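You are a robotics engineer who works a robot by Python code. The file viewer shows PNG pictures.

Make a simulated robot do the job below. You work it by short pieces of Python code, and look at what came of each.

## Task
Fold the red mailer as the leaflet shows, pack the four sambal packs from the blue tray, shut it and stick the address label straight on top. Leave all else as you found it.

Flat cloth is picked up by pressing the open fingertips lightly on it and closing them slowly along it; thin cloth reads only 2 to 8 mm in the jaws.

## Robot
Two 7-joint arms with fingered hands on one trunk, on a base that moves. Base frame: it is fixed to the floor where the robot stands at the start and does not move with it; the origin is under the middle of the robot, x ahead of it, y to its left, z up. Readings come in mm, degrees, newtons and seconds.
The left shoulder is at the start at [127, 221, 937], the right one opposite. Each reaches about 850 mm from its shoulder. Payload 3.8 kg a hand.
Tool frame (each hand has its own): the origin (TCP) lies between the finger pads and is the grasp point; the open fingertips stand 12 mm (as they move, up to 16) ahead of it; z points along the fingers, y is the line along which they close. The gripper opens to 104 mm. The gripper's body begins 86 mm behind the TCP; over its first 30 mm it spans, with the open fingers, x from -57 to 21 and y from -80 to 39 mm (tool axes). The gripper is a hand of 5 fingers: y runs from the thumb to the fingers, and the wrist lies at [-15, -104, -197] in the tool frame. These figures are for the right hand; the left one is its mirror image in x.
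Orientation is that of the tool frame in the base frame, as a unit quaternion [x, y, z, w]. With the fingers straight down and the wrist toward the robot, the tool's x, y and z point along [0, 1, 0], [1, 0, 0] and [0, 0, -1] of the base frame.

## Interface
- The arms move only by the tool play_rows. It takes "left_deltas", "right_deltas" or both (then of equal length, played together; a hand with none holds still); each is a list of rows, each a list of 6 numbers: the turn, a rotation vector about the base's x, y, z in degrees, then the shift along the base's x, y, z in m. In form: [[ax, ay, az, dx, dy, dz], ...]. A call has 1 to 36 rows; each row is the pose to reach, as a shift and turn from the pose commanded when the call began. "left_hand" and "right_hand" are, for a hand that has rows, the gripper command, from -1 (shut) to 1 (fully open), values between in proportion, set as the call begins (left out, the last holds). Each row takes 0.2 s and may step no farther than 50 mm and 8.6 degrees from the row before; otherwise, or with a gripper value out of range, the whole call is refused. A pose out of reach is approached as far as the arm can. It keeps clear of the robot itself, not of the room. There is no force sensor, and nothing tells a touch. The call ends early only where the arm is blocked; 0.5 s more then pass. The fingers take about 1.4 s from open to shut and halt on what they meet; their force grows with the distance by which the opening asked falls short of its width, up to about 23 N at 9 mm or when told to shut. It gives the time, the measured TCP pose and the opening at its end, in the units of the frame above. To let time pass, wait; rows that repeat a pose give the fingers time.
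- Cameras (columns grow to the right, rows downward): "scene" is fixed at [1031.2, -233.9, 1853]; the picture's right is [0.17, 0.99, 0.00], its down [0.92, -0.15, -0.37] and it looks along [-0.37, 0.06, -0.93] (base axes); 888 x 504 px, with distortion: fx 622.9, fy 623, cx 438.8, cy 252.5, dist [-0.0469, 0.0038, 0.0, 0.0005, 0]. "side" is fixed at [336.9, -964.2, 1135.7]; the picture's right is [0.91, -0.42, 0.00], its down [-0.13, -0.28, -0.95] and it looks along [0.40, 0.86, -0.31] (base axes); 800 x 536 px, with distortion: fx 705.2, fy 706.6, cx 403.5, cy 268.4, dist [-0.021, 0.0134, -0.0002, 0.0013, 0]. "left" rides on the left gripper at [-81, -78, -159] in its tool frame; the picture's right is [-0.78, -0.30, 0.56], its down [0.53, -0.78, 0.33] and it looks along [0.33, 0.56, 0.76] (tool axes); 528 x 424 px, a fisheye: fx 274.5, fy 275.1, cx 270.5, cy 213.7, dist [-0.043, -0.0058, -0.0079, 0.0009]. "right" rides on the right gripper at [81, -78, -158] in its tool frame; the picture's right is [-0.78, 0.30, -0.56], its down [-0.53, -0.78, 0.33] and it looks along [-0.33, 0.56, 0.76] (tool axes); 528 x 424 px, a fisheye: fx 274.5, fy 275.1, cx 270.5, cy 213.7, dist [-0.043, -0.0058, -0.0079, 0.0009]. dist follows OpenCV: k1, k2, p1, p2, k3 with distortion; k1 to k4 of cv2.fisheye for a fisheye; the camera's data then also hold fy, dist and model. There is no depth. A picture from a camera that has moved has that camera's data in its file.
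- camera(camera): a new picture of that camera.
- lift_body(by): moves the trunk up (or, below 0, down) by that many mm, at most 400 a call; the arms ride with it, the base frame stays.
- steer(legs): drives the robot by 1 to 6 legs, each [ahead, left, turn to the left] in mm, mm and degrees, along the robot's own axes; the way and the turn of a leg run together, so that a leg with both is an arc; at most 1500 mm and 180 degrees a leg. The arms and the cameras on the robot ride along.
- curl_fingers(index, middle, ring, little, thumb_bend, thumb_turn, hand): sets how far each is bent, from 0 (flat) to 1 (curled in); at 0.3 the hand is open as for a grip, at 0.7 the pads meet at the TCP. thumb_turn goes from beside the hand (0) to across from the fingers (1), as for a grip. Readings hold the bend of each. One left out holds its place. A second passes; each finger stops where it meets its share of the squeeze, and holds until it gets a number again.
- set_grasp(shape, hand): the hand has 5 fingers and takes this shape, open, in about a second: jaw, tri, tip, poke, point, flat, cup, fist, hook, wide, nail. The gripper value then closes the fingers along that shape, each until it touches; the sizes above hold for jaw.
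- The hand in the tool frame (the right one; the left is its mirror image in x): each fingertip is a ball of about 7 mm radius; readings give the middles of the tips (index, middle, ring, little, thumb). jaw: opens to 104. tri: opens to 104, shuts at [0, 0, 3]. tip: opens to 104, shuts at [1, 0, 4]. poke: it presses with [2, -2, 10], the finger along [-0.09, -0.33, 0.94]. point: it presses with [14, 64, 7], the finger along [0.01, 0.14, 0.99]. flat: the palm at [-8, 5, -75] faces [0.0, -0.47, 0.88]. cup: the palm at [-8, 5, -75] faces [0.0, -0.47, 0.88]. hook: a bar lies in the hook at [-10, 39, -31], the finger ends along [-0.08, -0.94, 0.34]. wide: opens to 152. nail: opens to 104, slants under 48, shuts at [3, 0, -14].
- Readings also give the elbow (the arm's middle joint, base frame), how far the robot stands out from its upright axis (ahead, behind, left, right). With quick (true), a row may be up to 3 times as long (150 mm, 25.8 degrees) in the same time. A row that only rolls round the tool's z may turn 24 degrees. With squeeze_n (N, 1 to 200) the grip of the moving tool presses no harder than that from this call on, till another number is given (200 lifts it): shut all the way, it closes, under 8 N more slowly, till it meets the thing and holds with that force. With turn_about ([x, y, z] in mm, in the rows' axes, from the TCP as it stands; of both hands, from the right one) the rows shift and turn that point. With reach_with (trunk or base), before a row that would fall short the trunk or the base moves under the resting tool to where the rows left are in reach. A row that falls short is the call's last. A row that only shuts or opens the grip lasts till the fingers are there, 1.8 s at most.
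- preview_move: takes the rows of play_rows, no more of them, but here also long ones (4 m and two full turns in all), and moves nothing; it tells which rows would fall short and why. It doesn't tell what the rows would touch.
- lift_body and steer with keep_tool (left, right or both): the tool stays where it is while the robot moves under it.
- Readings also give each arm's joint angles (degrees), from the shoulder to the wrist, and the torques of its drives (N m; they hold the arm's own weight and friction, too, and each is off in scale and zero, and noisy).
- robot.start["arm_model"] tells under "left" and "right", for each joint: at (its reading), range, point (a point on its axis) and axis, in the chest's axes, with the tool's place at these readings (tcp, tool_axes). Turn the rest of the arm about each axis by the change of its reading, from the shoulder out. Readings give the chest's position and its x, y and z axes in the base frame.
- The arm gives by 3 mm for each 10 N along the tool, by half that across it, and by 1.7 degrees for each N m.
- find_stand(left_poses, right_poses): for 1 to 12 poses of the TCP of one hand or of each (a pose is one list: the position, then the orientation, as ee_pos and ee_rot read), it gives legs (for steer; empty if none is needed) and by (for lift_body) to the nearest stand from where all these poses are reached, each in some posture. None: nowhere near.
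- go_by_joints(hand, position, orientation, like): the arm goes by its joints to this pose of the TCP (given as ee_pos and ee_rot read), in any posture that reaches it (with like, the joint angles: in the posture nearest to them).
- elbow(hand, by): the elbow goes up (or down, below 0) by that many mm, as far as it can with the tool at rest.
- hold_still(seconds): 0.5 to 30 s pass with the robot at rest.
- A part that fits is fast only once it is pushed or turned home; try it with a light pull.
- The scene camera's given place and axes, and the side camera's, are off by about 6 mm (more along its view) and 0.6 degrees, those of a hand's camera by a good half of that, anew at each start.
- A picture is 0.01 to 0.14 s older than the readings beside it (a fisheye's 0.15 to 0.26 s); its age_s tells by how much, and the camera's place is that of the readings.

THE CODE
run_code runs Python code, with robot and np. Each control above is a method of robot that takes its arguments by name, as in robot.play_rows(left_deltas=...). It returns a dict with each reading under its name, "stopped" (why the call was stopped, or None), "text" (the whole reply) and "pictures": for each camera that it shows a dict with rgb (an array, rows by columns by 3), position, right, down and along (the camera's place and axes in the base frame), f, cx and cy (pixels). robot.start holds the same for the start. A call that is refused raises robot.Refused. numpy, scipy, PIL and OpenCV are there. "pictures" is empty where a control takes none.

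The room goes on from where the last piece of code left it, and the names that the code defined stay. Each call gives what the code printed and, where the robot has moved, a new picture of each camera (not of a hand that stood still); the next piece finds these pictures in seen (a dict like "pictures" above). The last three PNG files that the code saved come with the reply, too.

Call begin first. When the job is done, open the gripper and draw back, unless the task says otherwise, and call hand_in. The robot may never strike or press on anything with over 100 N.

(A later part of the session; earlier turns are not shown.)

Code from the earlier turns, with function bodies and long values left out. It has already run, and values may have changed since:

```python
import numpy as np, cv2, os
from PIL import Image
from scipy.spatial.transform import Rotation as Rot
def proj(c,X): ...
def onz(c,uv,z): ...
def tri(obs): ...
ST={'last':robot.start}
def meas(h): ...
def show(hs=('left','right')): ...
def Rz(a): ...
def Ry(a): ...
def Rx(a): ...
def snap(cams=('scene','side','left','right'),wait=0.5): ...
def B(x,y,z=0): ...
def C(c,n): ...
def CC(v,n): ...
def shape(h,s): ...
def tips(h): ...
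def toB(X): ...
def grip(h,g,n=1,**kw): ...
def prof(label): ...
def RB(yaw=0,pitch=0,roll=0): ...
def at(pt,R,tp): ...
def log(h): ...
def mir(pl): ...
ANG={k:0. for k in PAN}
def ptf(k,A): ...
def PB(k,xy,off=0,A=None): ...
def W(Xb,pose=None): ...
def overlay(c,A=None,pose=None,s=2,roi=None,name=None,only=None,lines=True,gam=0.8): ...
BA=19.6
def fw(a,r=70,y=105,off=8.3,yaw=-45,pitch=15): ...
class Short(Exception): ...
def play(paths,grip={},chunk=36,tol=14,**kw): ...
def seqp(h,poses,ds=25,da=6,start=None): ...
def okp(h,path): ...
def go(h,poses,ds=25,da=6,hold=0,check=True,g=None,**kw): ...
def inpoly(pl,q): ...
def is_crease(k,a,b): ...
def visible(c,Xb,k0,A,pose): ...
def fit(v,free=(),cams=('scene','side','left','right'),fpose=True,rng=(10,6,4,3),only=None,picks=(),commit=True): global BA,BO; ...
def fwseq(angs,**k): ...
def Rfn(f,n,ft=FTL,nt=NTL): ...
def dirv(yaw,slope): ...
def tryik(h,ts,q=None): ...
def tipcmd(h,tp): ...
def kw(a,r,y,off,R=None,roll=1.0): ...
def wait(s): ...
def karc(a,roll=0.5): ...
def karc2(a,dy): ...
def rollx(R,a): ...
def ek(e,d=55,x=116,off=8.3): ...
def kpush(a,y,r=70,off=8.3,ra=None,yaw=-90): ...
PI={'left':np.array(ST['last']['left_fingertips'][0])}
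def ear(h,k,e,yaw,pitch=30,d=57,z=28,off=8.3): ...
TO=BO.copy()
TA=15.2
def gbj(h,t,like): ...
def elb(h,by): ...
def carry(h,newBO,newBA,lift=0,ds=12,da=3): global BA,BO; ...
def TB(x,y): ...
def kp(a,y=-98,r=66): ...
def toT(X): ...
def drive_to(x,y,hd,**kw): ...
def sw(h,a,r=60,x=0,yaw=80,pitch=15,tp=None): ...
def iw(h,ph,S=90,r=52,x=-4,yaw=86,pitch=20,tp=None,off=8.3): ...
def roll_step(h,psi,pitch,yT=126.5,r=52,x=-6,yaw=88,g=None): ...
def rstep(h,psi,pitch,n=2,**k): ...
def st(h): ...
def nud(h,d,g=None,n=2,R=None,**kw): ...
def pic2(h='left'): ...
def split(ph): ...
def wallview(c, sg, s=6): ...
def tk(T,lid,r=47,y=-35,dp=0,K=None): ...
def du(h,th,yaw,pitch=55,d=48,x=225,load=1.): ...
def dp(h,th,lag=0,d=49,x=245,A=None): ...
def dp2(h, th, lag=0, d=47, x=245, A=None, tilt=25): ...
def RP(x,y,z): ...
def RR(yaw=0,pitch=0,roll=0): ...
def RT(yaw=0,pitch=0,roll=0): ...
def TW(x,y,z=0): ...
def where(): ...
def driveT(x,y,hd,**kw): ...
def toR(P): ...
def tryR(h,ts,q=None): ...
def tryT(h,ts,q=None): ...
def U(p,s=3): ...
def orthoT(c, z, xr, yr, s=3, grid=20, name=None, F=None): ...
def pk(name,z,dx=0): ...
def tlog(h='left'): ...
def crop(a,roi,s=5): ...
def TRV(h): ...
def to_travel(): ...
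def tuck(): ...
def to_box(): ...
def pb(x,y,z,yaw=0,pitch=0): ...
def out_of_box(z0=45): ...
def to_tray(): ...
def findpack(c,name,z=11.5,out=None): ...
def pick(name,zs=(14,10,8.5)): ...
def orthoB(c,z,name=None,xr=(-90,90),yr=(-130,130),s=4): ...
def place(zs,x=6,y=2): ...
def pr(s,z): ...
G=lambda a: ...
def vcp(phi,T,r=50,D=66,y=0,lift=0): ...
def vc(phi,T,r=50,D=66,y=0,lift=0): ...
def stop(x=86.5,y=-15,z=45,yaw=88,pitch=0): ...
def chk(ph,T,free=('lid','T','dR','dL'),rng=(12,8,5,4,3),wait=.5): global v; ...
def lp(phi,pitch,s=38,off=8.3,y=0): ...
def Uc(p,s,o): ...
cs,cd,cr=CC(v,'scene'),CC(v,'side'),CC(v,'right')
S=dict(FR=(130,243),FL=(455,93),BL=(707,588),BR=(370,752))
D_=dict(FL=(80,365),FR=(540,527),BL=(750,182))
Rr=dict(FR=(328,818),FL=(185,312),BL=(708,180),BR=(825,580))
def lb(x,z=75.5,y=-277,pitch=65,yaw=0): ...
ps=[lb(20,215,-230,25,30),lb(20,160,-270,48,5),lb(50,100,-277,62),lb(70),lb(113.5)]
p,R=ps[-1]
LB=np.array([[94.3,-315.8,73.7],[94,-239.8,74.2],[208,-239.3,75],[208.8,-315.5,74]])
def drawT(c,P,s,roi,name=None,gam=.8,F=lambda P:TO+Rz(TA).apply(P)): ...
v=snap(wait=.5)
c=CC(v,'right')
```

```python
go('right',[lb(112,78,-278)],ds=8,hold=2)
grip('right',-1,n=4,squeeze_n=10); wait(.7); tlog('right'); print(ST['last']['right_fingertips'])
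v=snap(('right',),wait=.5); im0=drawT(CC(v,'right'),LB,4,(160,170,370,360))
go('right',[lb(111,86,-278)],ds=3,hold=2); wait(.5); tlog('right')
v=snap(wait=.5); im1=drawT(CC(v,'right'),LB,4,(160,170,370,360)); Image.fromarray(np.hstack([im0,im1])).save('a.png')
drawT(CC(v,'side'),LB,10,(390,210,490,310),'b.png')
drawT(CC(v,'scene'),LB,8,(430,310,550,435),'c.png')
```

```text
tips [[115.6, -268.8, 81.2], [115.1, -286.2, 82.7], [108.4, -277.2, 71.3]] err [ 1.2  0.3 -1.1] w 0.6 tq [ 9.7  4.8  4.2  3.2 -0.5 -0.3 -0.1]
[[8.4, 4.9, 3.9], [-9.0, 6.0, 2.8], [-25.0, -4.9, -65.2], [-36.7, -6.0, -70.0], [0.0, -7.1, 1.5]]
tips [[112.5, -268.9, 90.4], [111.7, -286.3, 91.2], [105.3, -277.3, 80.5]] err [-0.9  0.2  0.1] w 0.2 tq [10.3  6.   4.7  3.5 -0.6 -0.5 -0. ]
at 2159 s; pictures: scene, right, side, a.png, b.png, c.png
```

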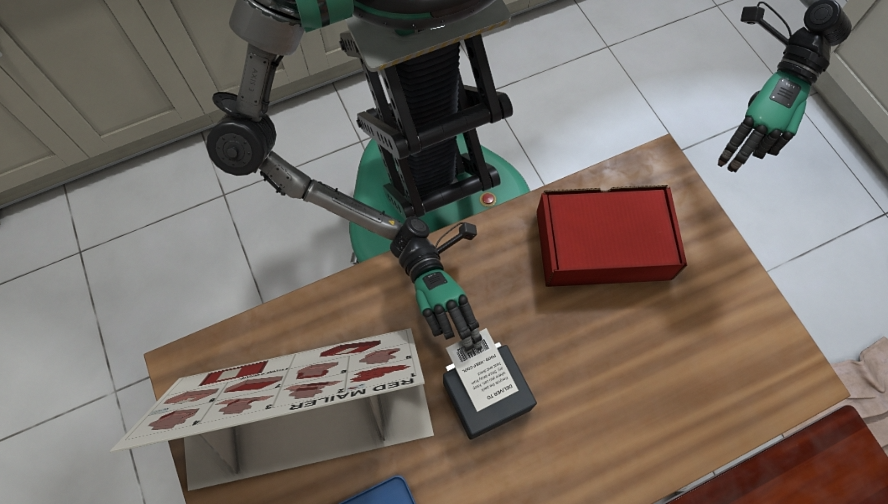

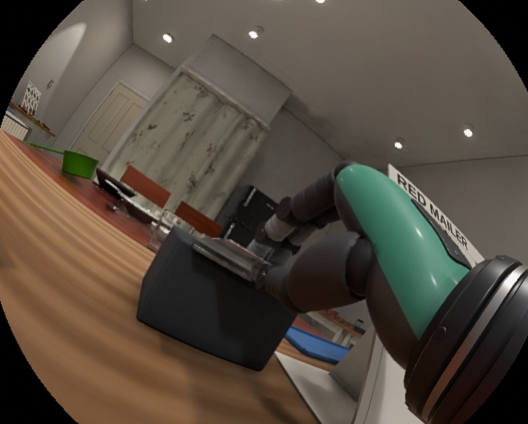

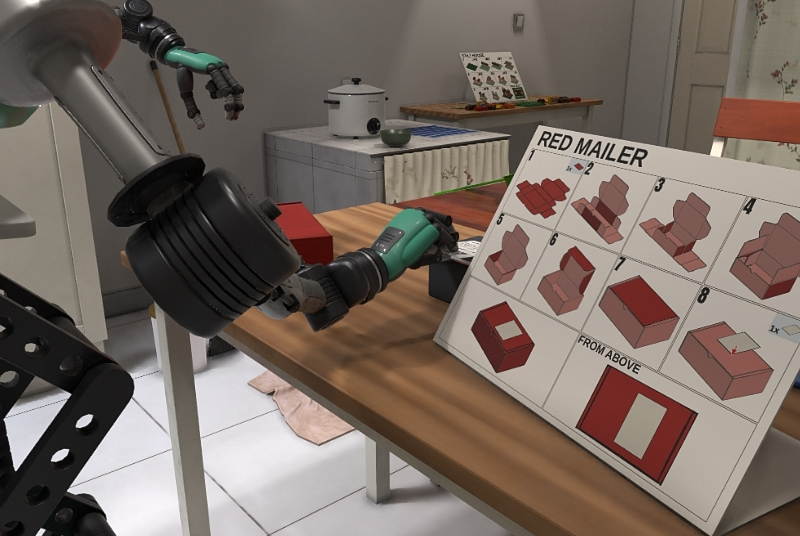

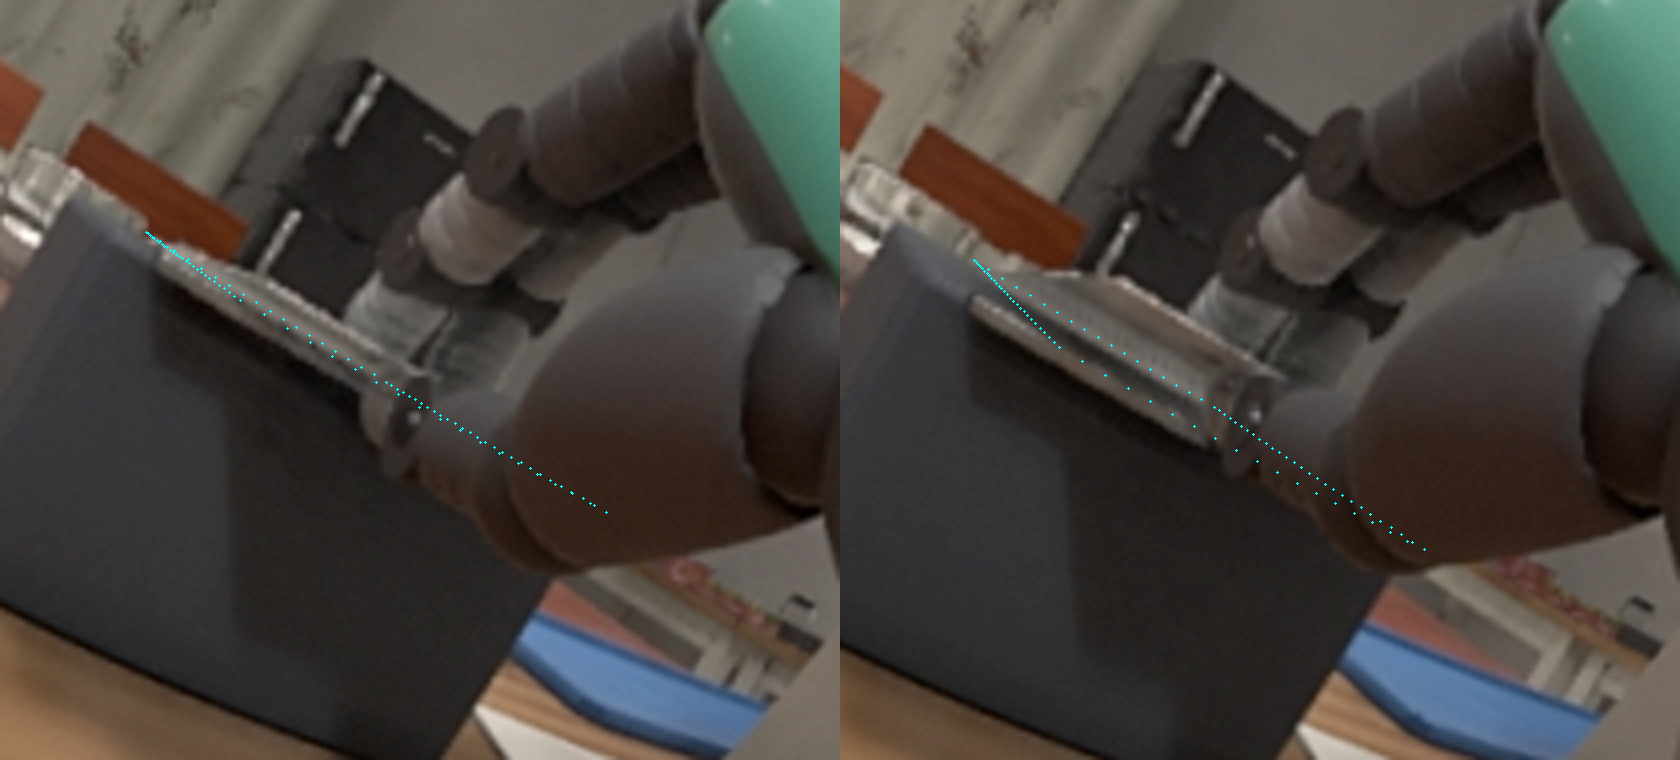

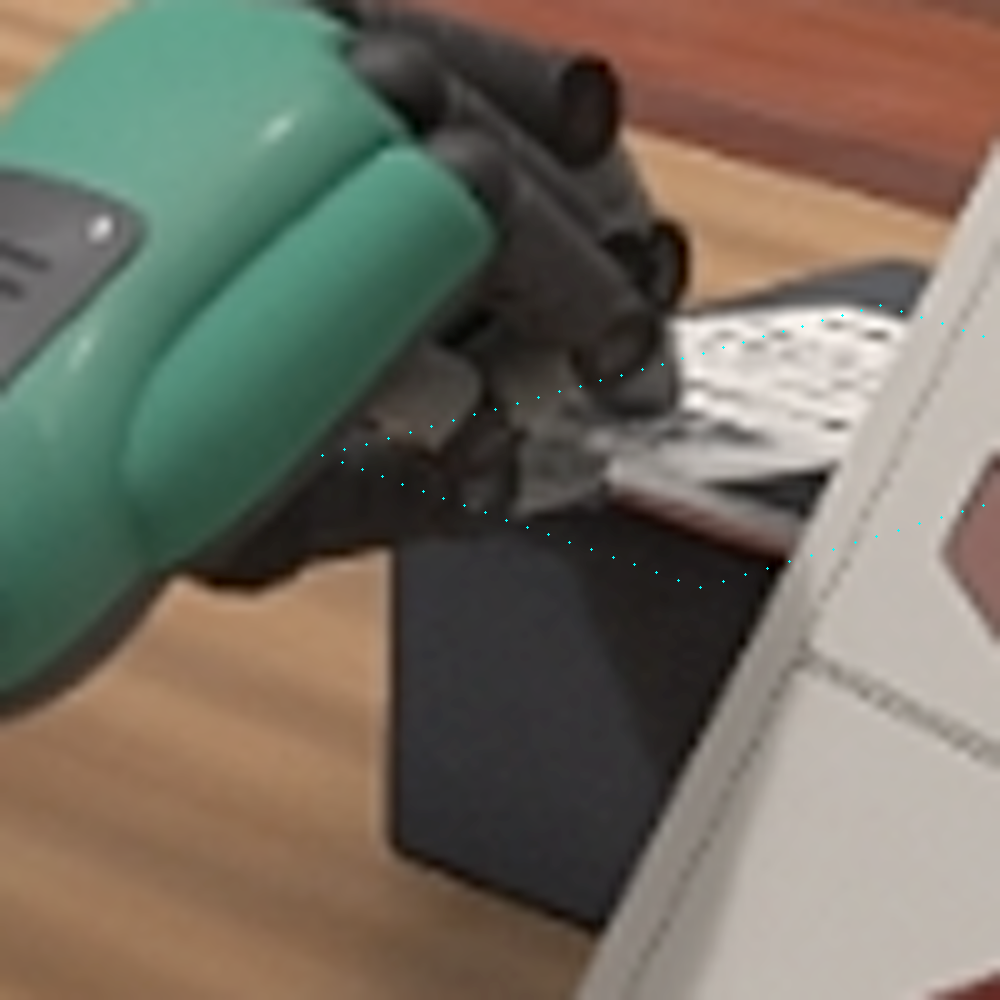

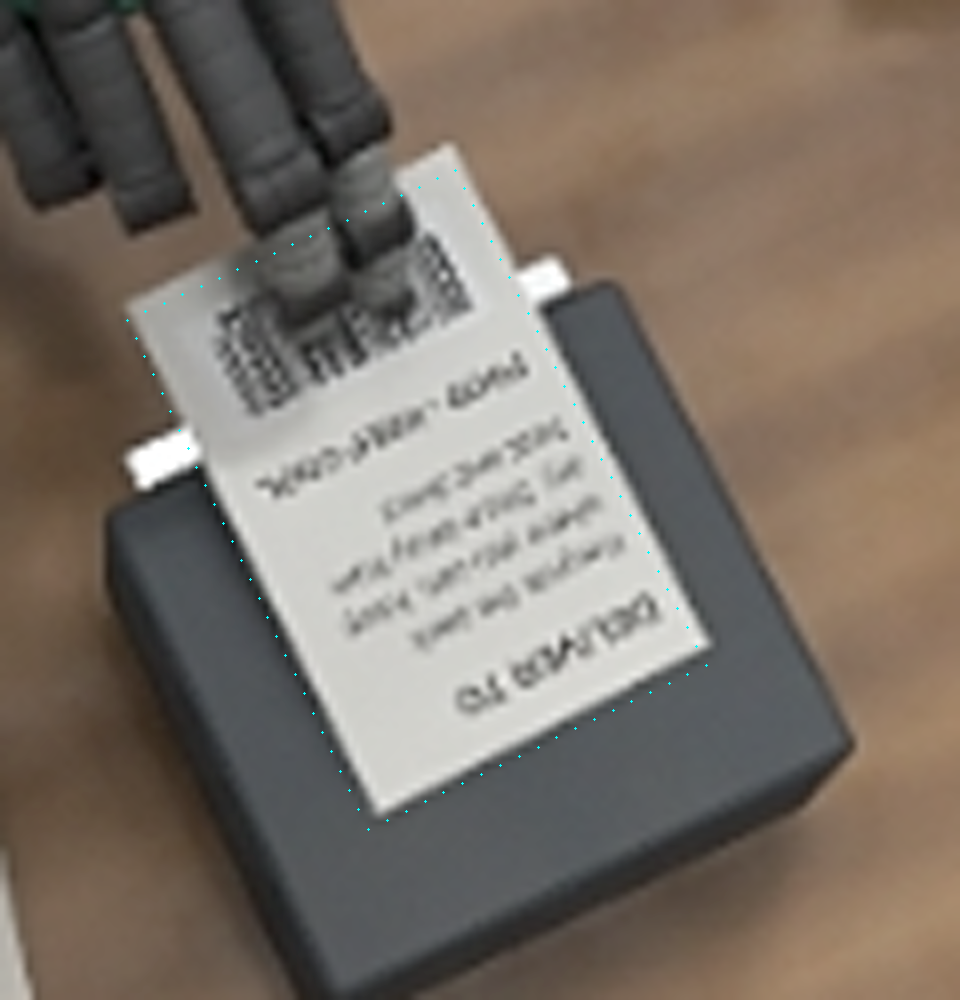

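```python
go('right',[lb(111,120,-275),lb(108,160,-262)],ds=5,hold=2); wait(1); tlog('right')
v=snap(wait=.5)
overlay(CC(v,'right'),s=4,roi=(130,150,370,380),lines=False,name='a.png')
overlay(CC(v,'side'),s=7,roi=(380,160,520,290),lines=False,name='b.png')
overlay(CC(v,'scene'),s=7,roi=(420,290,560,430),lines=False,name='c.png')
```

```text
tips [[109.6, -252.8, 163.2], [108.8, -270.2, 164.0], [103.1, -261.5, 154.4]] err [-0.8  0.3 -1.1] w 0.1 tq [10.3  5.5  5.2  4.  -0.7 -0.3 -0.1]
at 2164 s; pictures: scene, right, side, a.png, b.png, c.png
```

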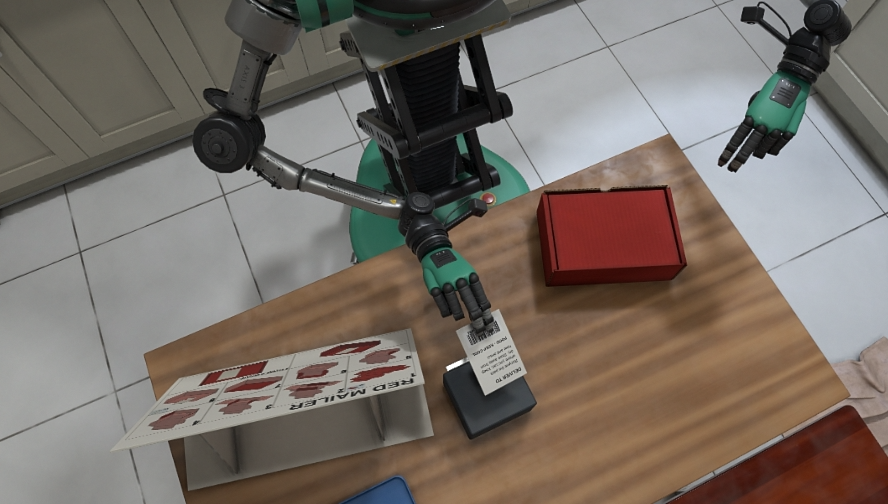

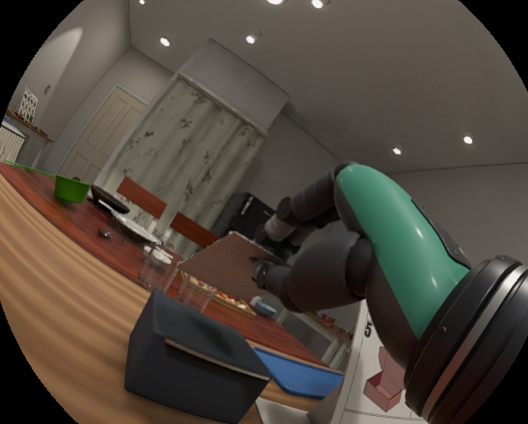

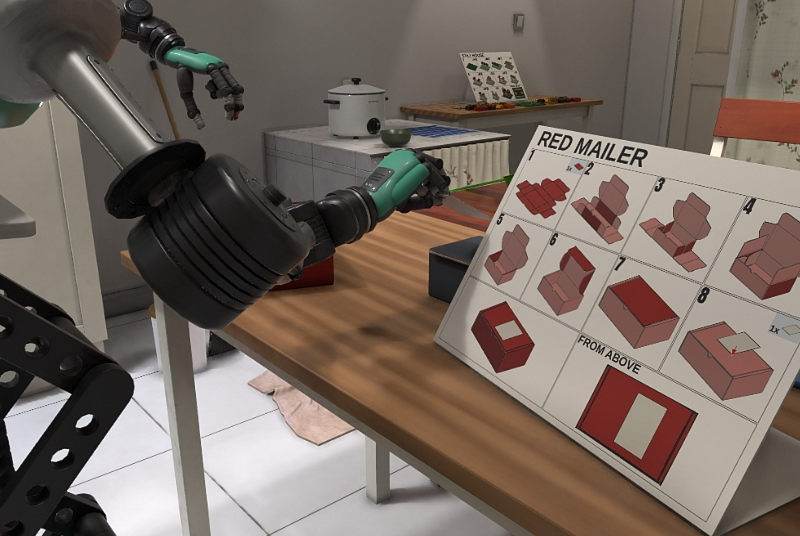

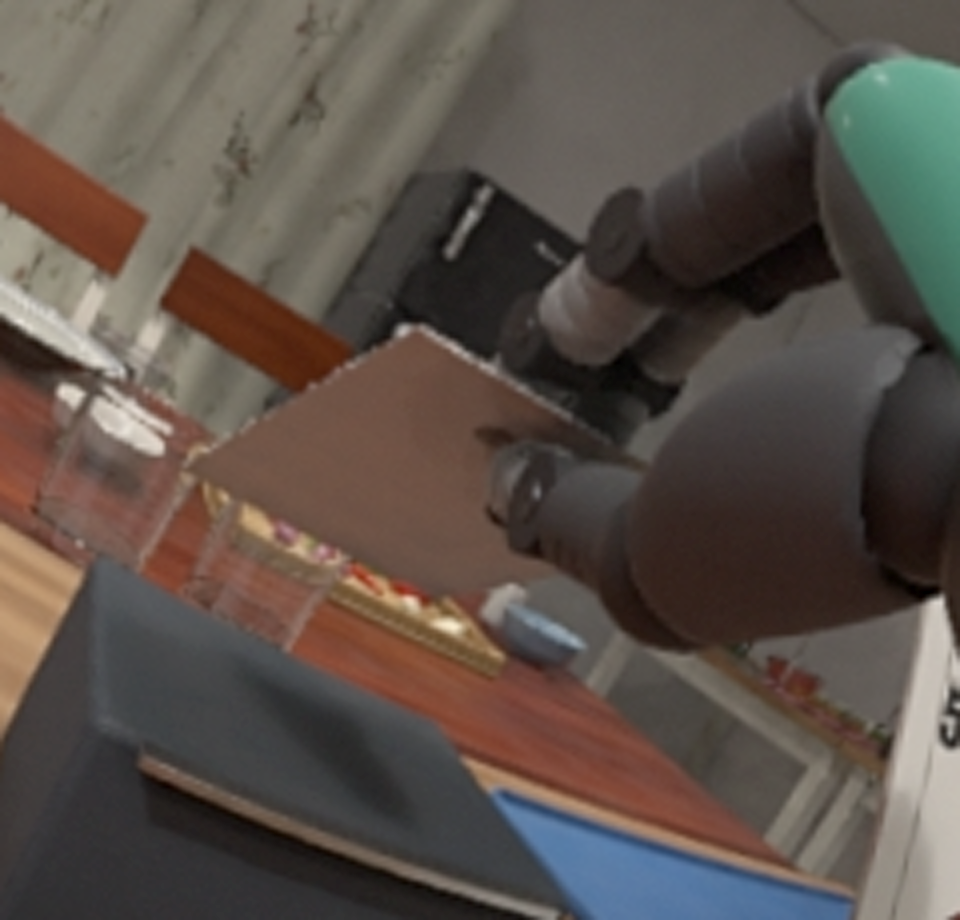

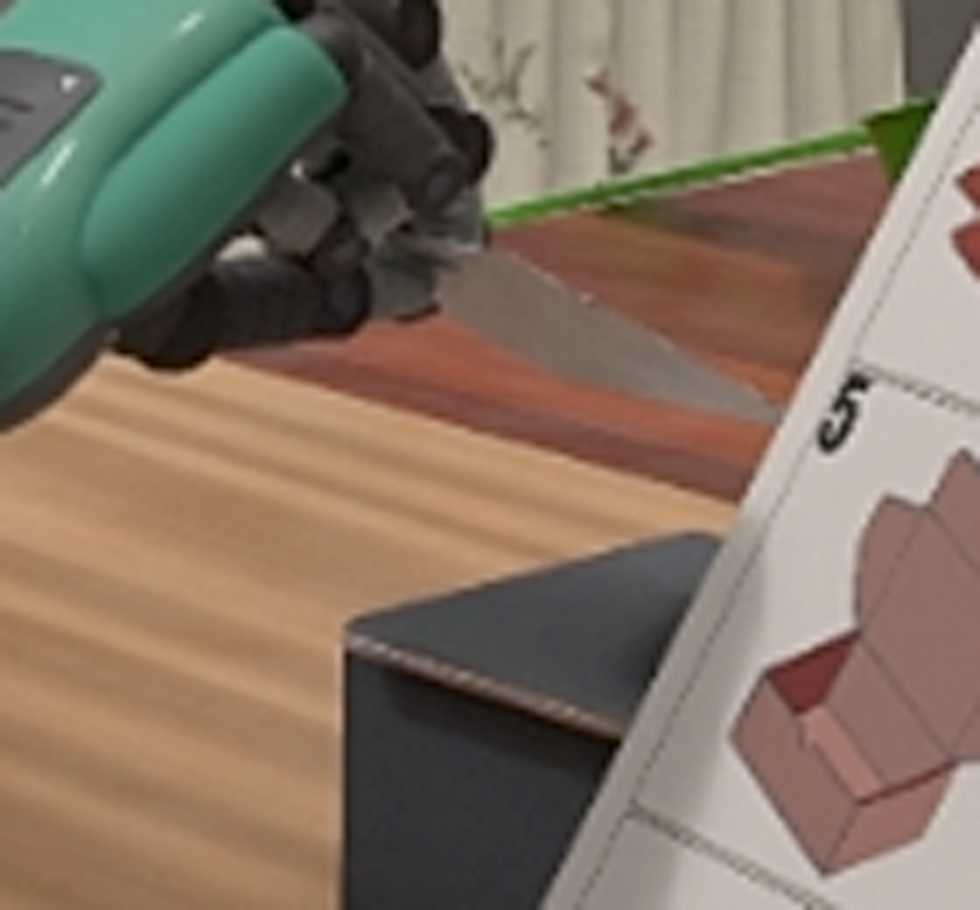

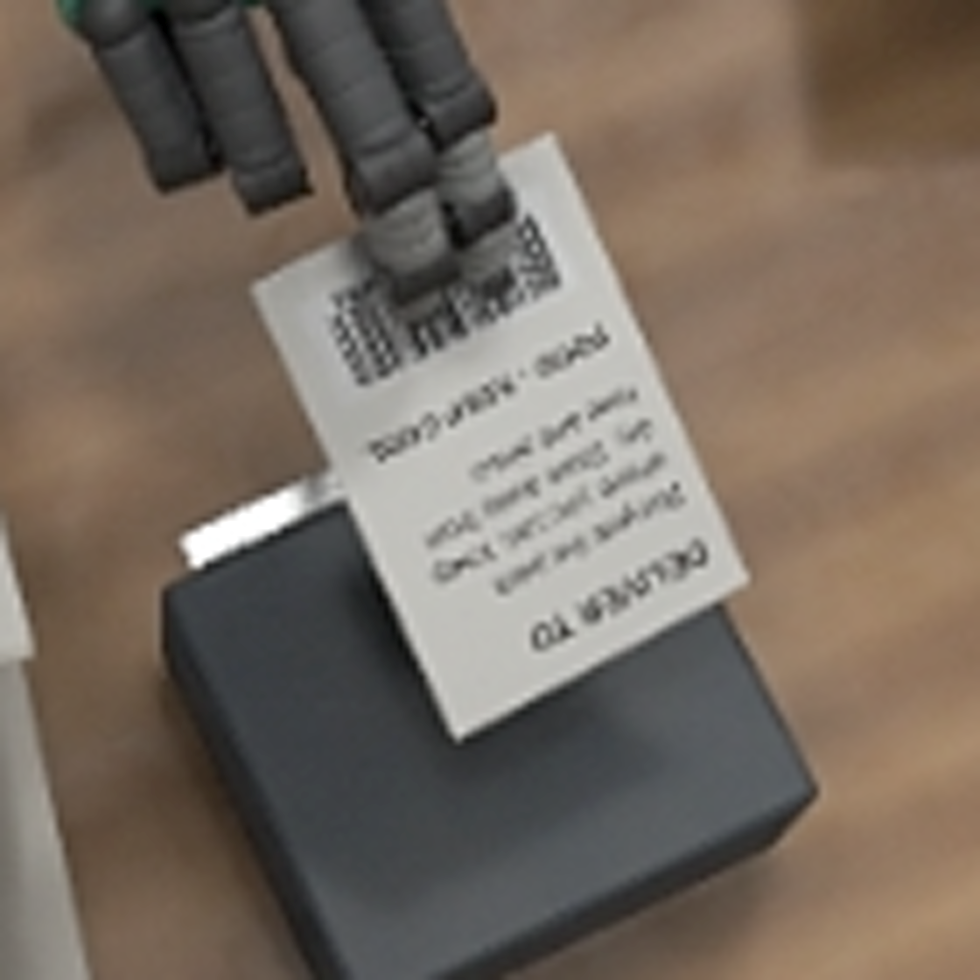

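```python
from scipy.optimize import least_squares
LC={'FR':(-57,-38,0),'FL':(-57,38,0),'BL':(57,38,0),'BR':(57,-38,0)}
def fitlabel(obs,x0):
    def rs(x):
        R=Rot.from_rotvec(x[3:]); return np.concatenate([(np.ravel(proj(c,x[:3]+R.apply(LC[k])))-uv) for c,k,uv in obs])
    s=least_squares(rs,np.r_[x0[0],x0[1].as_rotvec()]); print('res',np.round(s.fun,1)); return s.x[:3],Rot.from_rotvec(s.x[3:])
cs,cr,cd=CC(v,'scene'),CC(v,'right'),CC(v,'side')
obs=[(cs,k,Uc(p,7,(420,290))) for k,p in dict(FR=(251,290),FL=(553,132),BL=(750,582),BR=(457,743)).items()]+[(cr,k,Uc(p,4,(130,150))) for k,p in dict(FL=(408,323),BL=(186,467)).items()]
Lp,LR=fitlabel(obs,(TW(145,-262,140),Rz(TA)*Ry(28)))
print(toT(Lp),(Rz(-TA)*LR).as_euler('ZYX',degrees=True))
hp,hR=meas('right'); LT=(hR.inv().apply(Lp-hp),hR.inv()*LR)
print('in tool',LT[0],LT[1].as_matrix().T.round(3)); print('tips in label',LR.inv().apply(tips('right')[[0,1,4]]-Lp).round(1))
P=Lp+LR.apply(np.array(list(LC.values()),float))
Image.fromarray(np.hstack([drawT(cr,P,4,(130,150,370,380),F=lambda P:P)[:910],drawT(cd,P,7,(380,160,520,290),F=lambda P:P)])).save('a.png')
```

```text
res [ 0.  -0.7 -0.9 -0.2 -1.3  0.8 -0.3  0.9 -0.1 -0.2 -1.2 -0.6]
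[ 143.5 -261.5  146.6] [ 1.8 27.6 -7. ]
in tool [-0.3  4.3 41.6] [[ 0.  -0.   1. ]
 [ 1.  -0.1 -0. ]
 [ 0.1  1.   0. ]]
tips in label [[-37.4   9.7   0.4]
 [-39.   -7.5  -1.7]
 [-39.4   2.7 -11.5]]
at 2164 s; pictures: a.png
```

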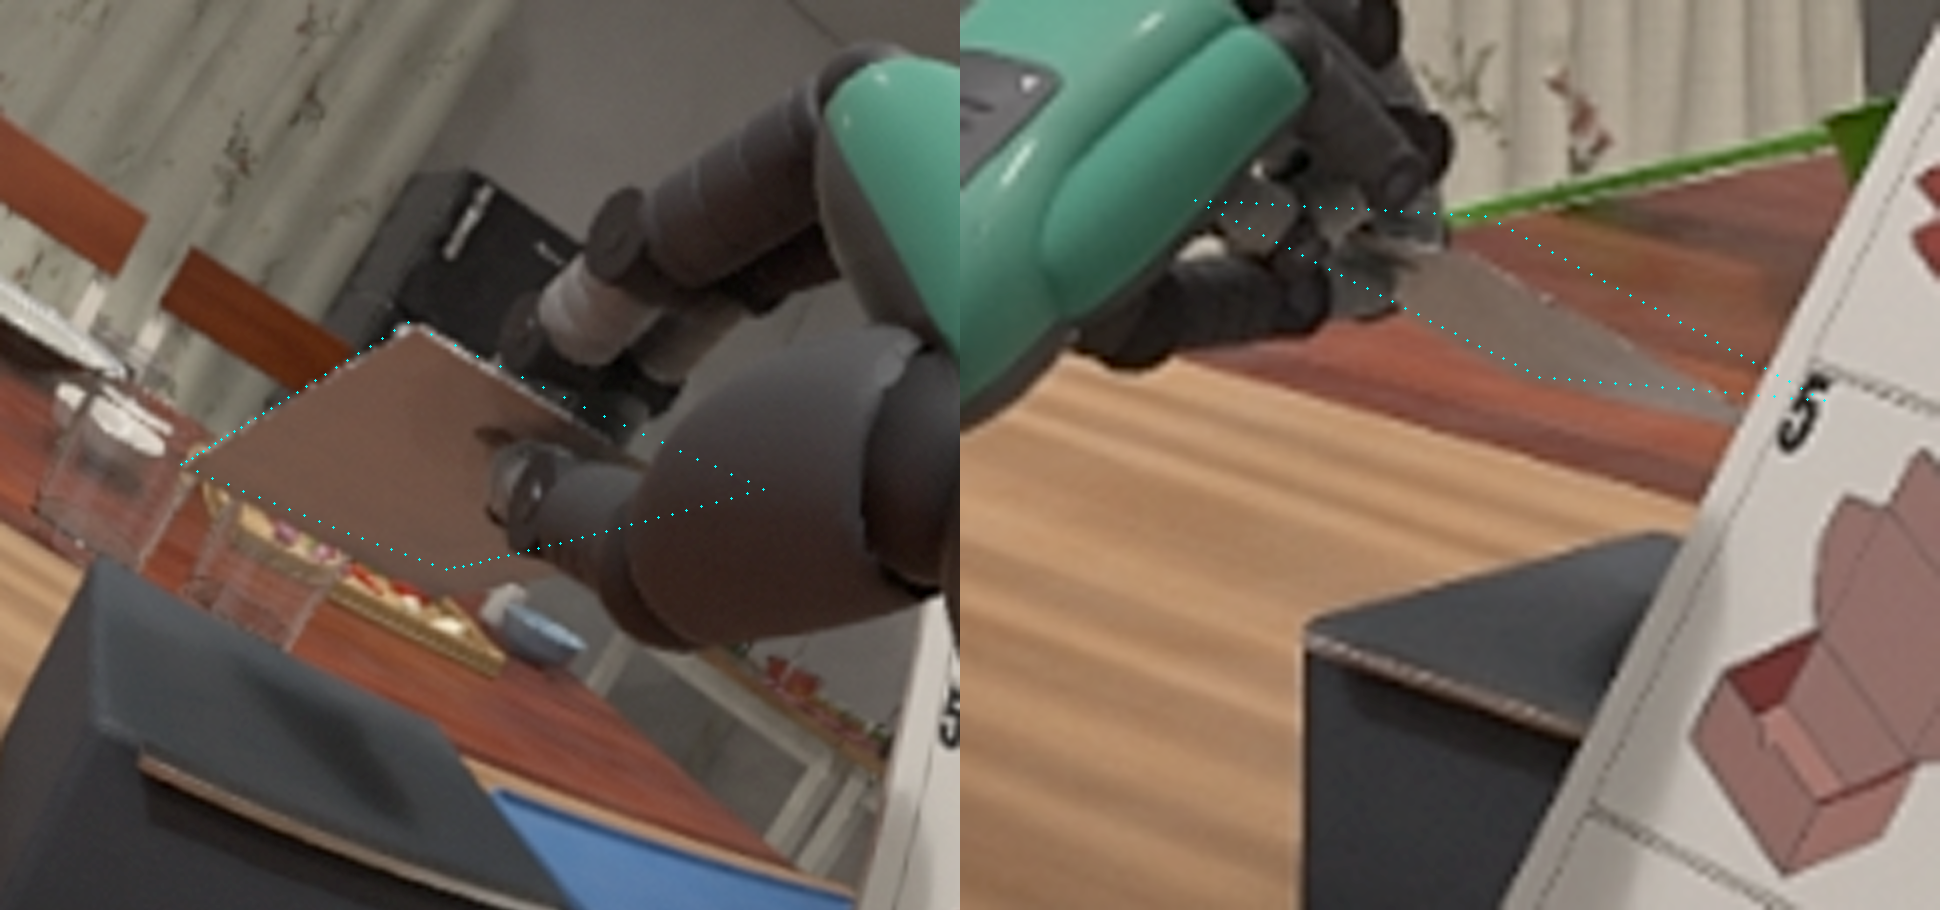

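```python
obs+=[(cr,'BR',Uc((452,600),4,(130,150))),(cd,'BL',Uc((585,385),7,(380,160)))]
Lp,LR=fitlabel(obs,(Lp,LR)); print(toT(Lp),(Rz(-TA)*LR).as_euler('ZYX',degrees=True))
hp,hR=meas('right'); LT=(hR.inv().apply(Lp-hp),hR.inv()*LR); print('tips in label',LR.inv().apply(tips('right')[[0,1,4]]-Lp).round(1))
go('right',[lb(90,185,-250)],ds=10,hold=1)
driveT(-490,300,0); driveT(-490,300,-22); show(); tlog('right')
def lpose(xf,zf,slope=None,y=0,yaw=0,roll=0):
    # hand pose that puts the middle of the label's far edge at box (xf,y,zf)
    R=Rz(BA+yaw)*Ry(slope)*Rx(roll); pc=B(xf,y,zf)-R.apply([57,0,0]); hR=R*LT[1].inv(); return (pc-hR.apply(LT[0]),hR)
v=snap(); fit(v,['F'],rng=(8,5,4,3),only=['base','F','K','SL','SR','sL','sR'])
for t in (lpose(58,120,28),lpose(58,80,28)): print(toB(t[0]),(Rz(-BA)*t[1]).as_matrix().T.round(2).tolist())
tryik('right',[lpose(58,120,28),lpose(58,80,28)])
def pin(x=46,y=0,z=90,yaw=-60,pitch=5): return at(B(x,y,z),RB(yaw,pitch),PI['left'])
tryik('left',[pin(40,130,200),pin()])
```

```text
res [-1.1 -1.1 -0.7  0.3 -1.8  1.4 -2.3  0.3 -0.2 -0.4 -0.7  0.3 -2.3 -1.5 -0.2 -0.7]
[ 142.5 -262.3  143.7] [ 1.3 28.  -2.5]
tips in label [[-37.9  10.1   2.4]
 [-39.4  -7.2   1.8]
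 [-39.8   2.1  -8.9]]
[62.0, 261.2, 15.6]
robot T [-486.  303.] hd T 0.4 chest z 1207.5 out [563.0, 375.0, 569.0, 491.0]
[62.8, 263.6, -7.2]
robot T [-485.  305.] hd T -22.4 chest z 1206.4 out [563.0, 334.0, 569.0, 491.0]
left p [582.4 534.  990.5] err [0. 0. 0.] rerr [0. 0. 0.] w 51.0 q [ 38.  81. -35.  97. 125. -55. -60.] elb [ 210.  754. 1169.]
right p [586.3  51.9 949.2] err [0. 0. 0.] rerr [0. 0. 0.] w 0.2 q [ 24.  46. -58. 112. -68. -58. 107.] elb [ 134. -166. 1001.]
tips [[-26.8, -30.3, 188.4], [-34.2, -46.8, 190.3], [-36.1, -36.5, 180.7]] err [0. 0. 0.] w 0.2 tq [ 9.8  5.7  5.2  4.  -0.7 -0.2 -0. ]
fit: d [-1.5  3.6] BO [612.9 153.2] BA -6.1 {'F': 88.7} {'F': 107} med 0.55
[-30.7   2.1 163.6] [[0.04, 1.0, 0.04], [0.42, -0.05, 0.9], [0.9, -0.02, -0.43]]
[-30.7   2.1 123.6] [[0.04, 1.0, 0.04], [0.42, -0.05, 0.9], [0.9, -0.02, -0.43]]
[ 25.  27. -64. 103. -74. -65. 100.] e0.0 elb [-424. -282.  190.] wr [-254.   -3.  153.] d433
[ 25.  25. -66.  96. -78. -66. 107.] e0.0 elb [-426. -274.  186.] wr [-254.   -3.  113.] d460
[ 64.  44. -55.  84.  88. -62. -31.] e0.0 elb [-317.  455.  341.] wr [-27. 303. 382.] d500
[ 60.  25. -64.  72.  75. -50. -26.] e0.0 elb [-286.  367.  296.] wr [-21. 173. 272.] d538
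at 2172 s; pictures: scene, right, left, side
```

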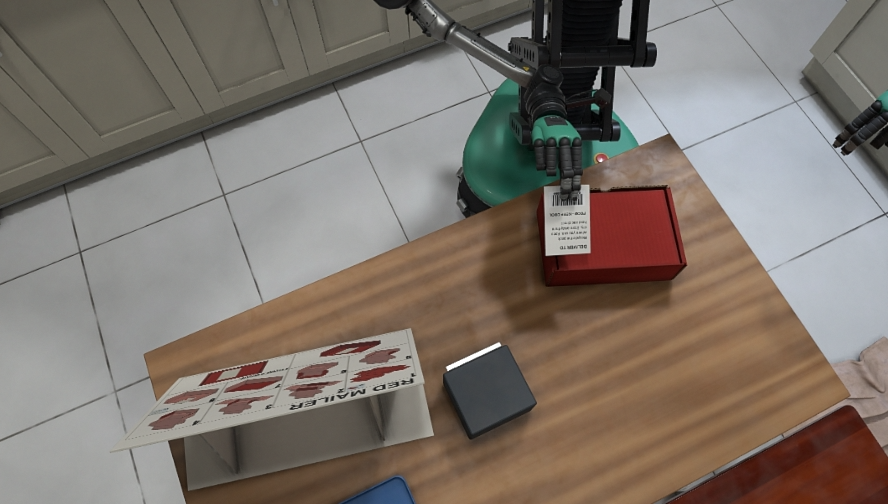

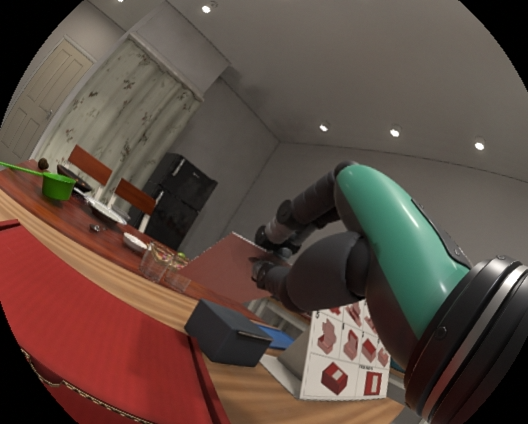

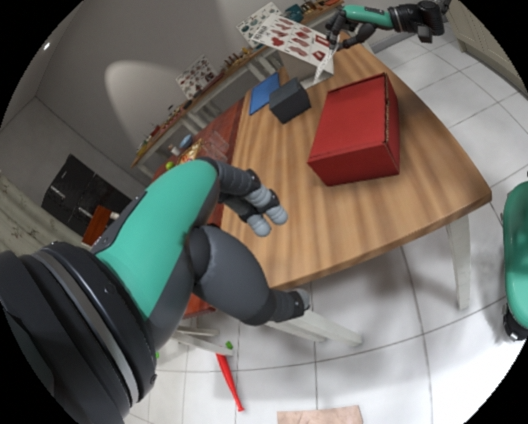

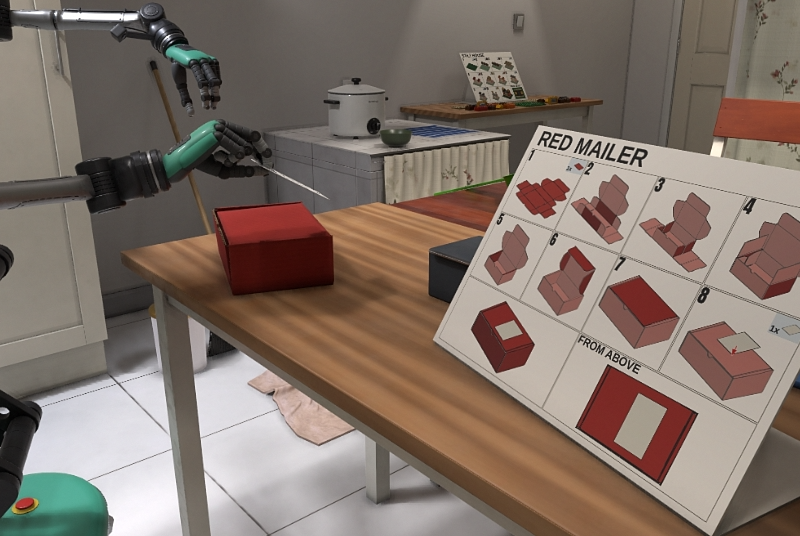

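```python
shape('left','point')
go('right',[lpose(58,125,28),lpose(58,98,28)],ds=10,hold=2)
go('left',[pin(60,150,190,-65,10)],hold=2)
v=snap(wait=1.5)
overlay(CC(v,'scene'),s=7,roi=(525,165,700,300),lines=False,name='a.png',gam=.7)
overlay(CC(v,'side'),s=7,roi=(195,160,345,300),lines=False,name='b.png',gam=.7)
overlay(CC(v,'left'),s=4,roi=(230,20,510,320),lines=False,name='c.png',gam=.7)
```

```text
at 2181 s; pictures: scene, right, left, side, a.png, b.png, c.png
```

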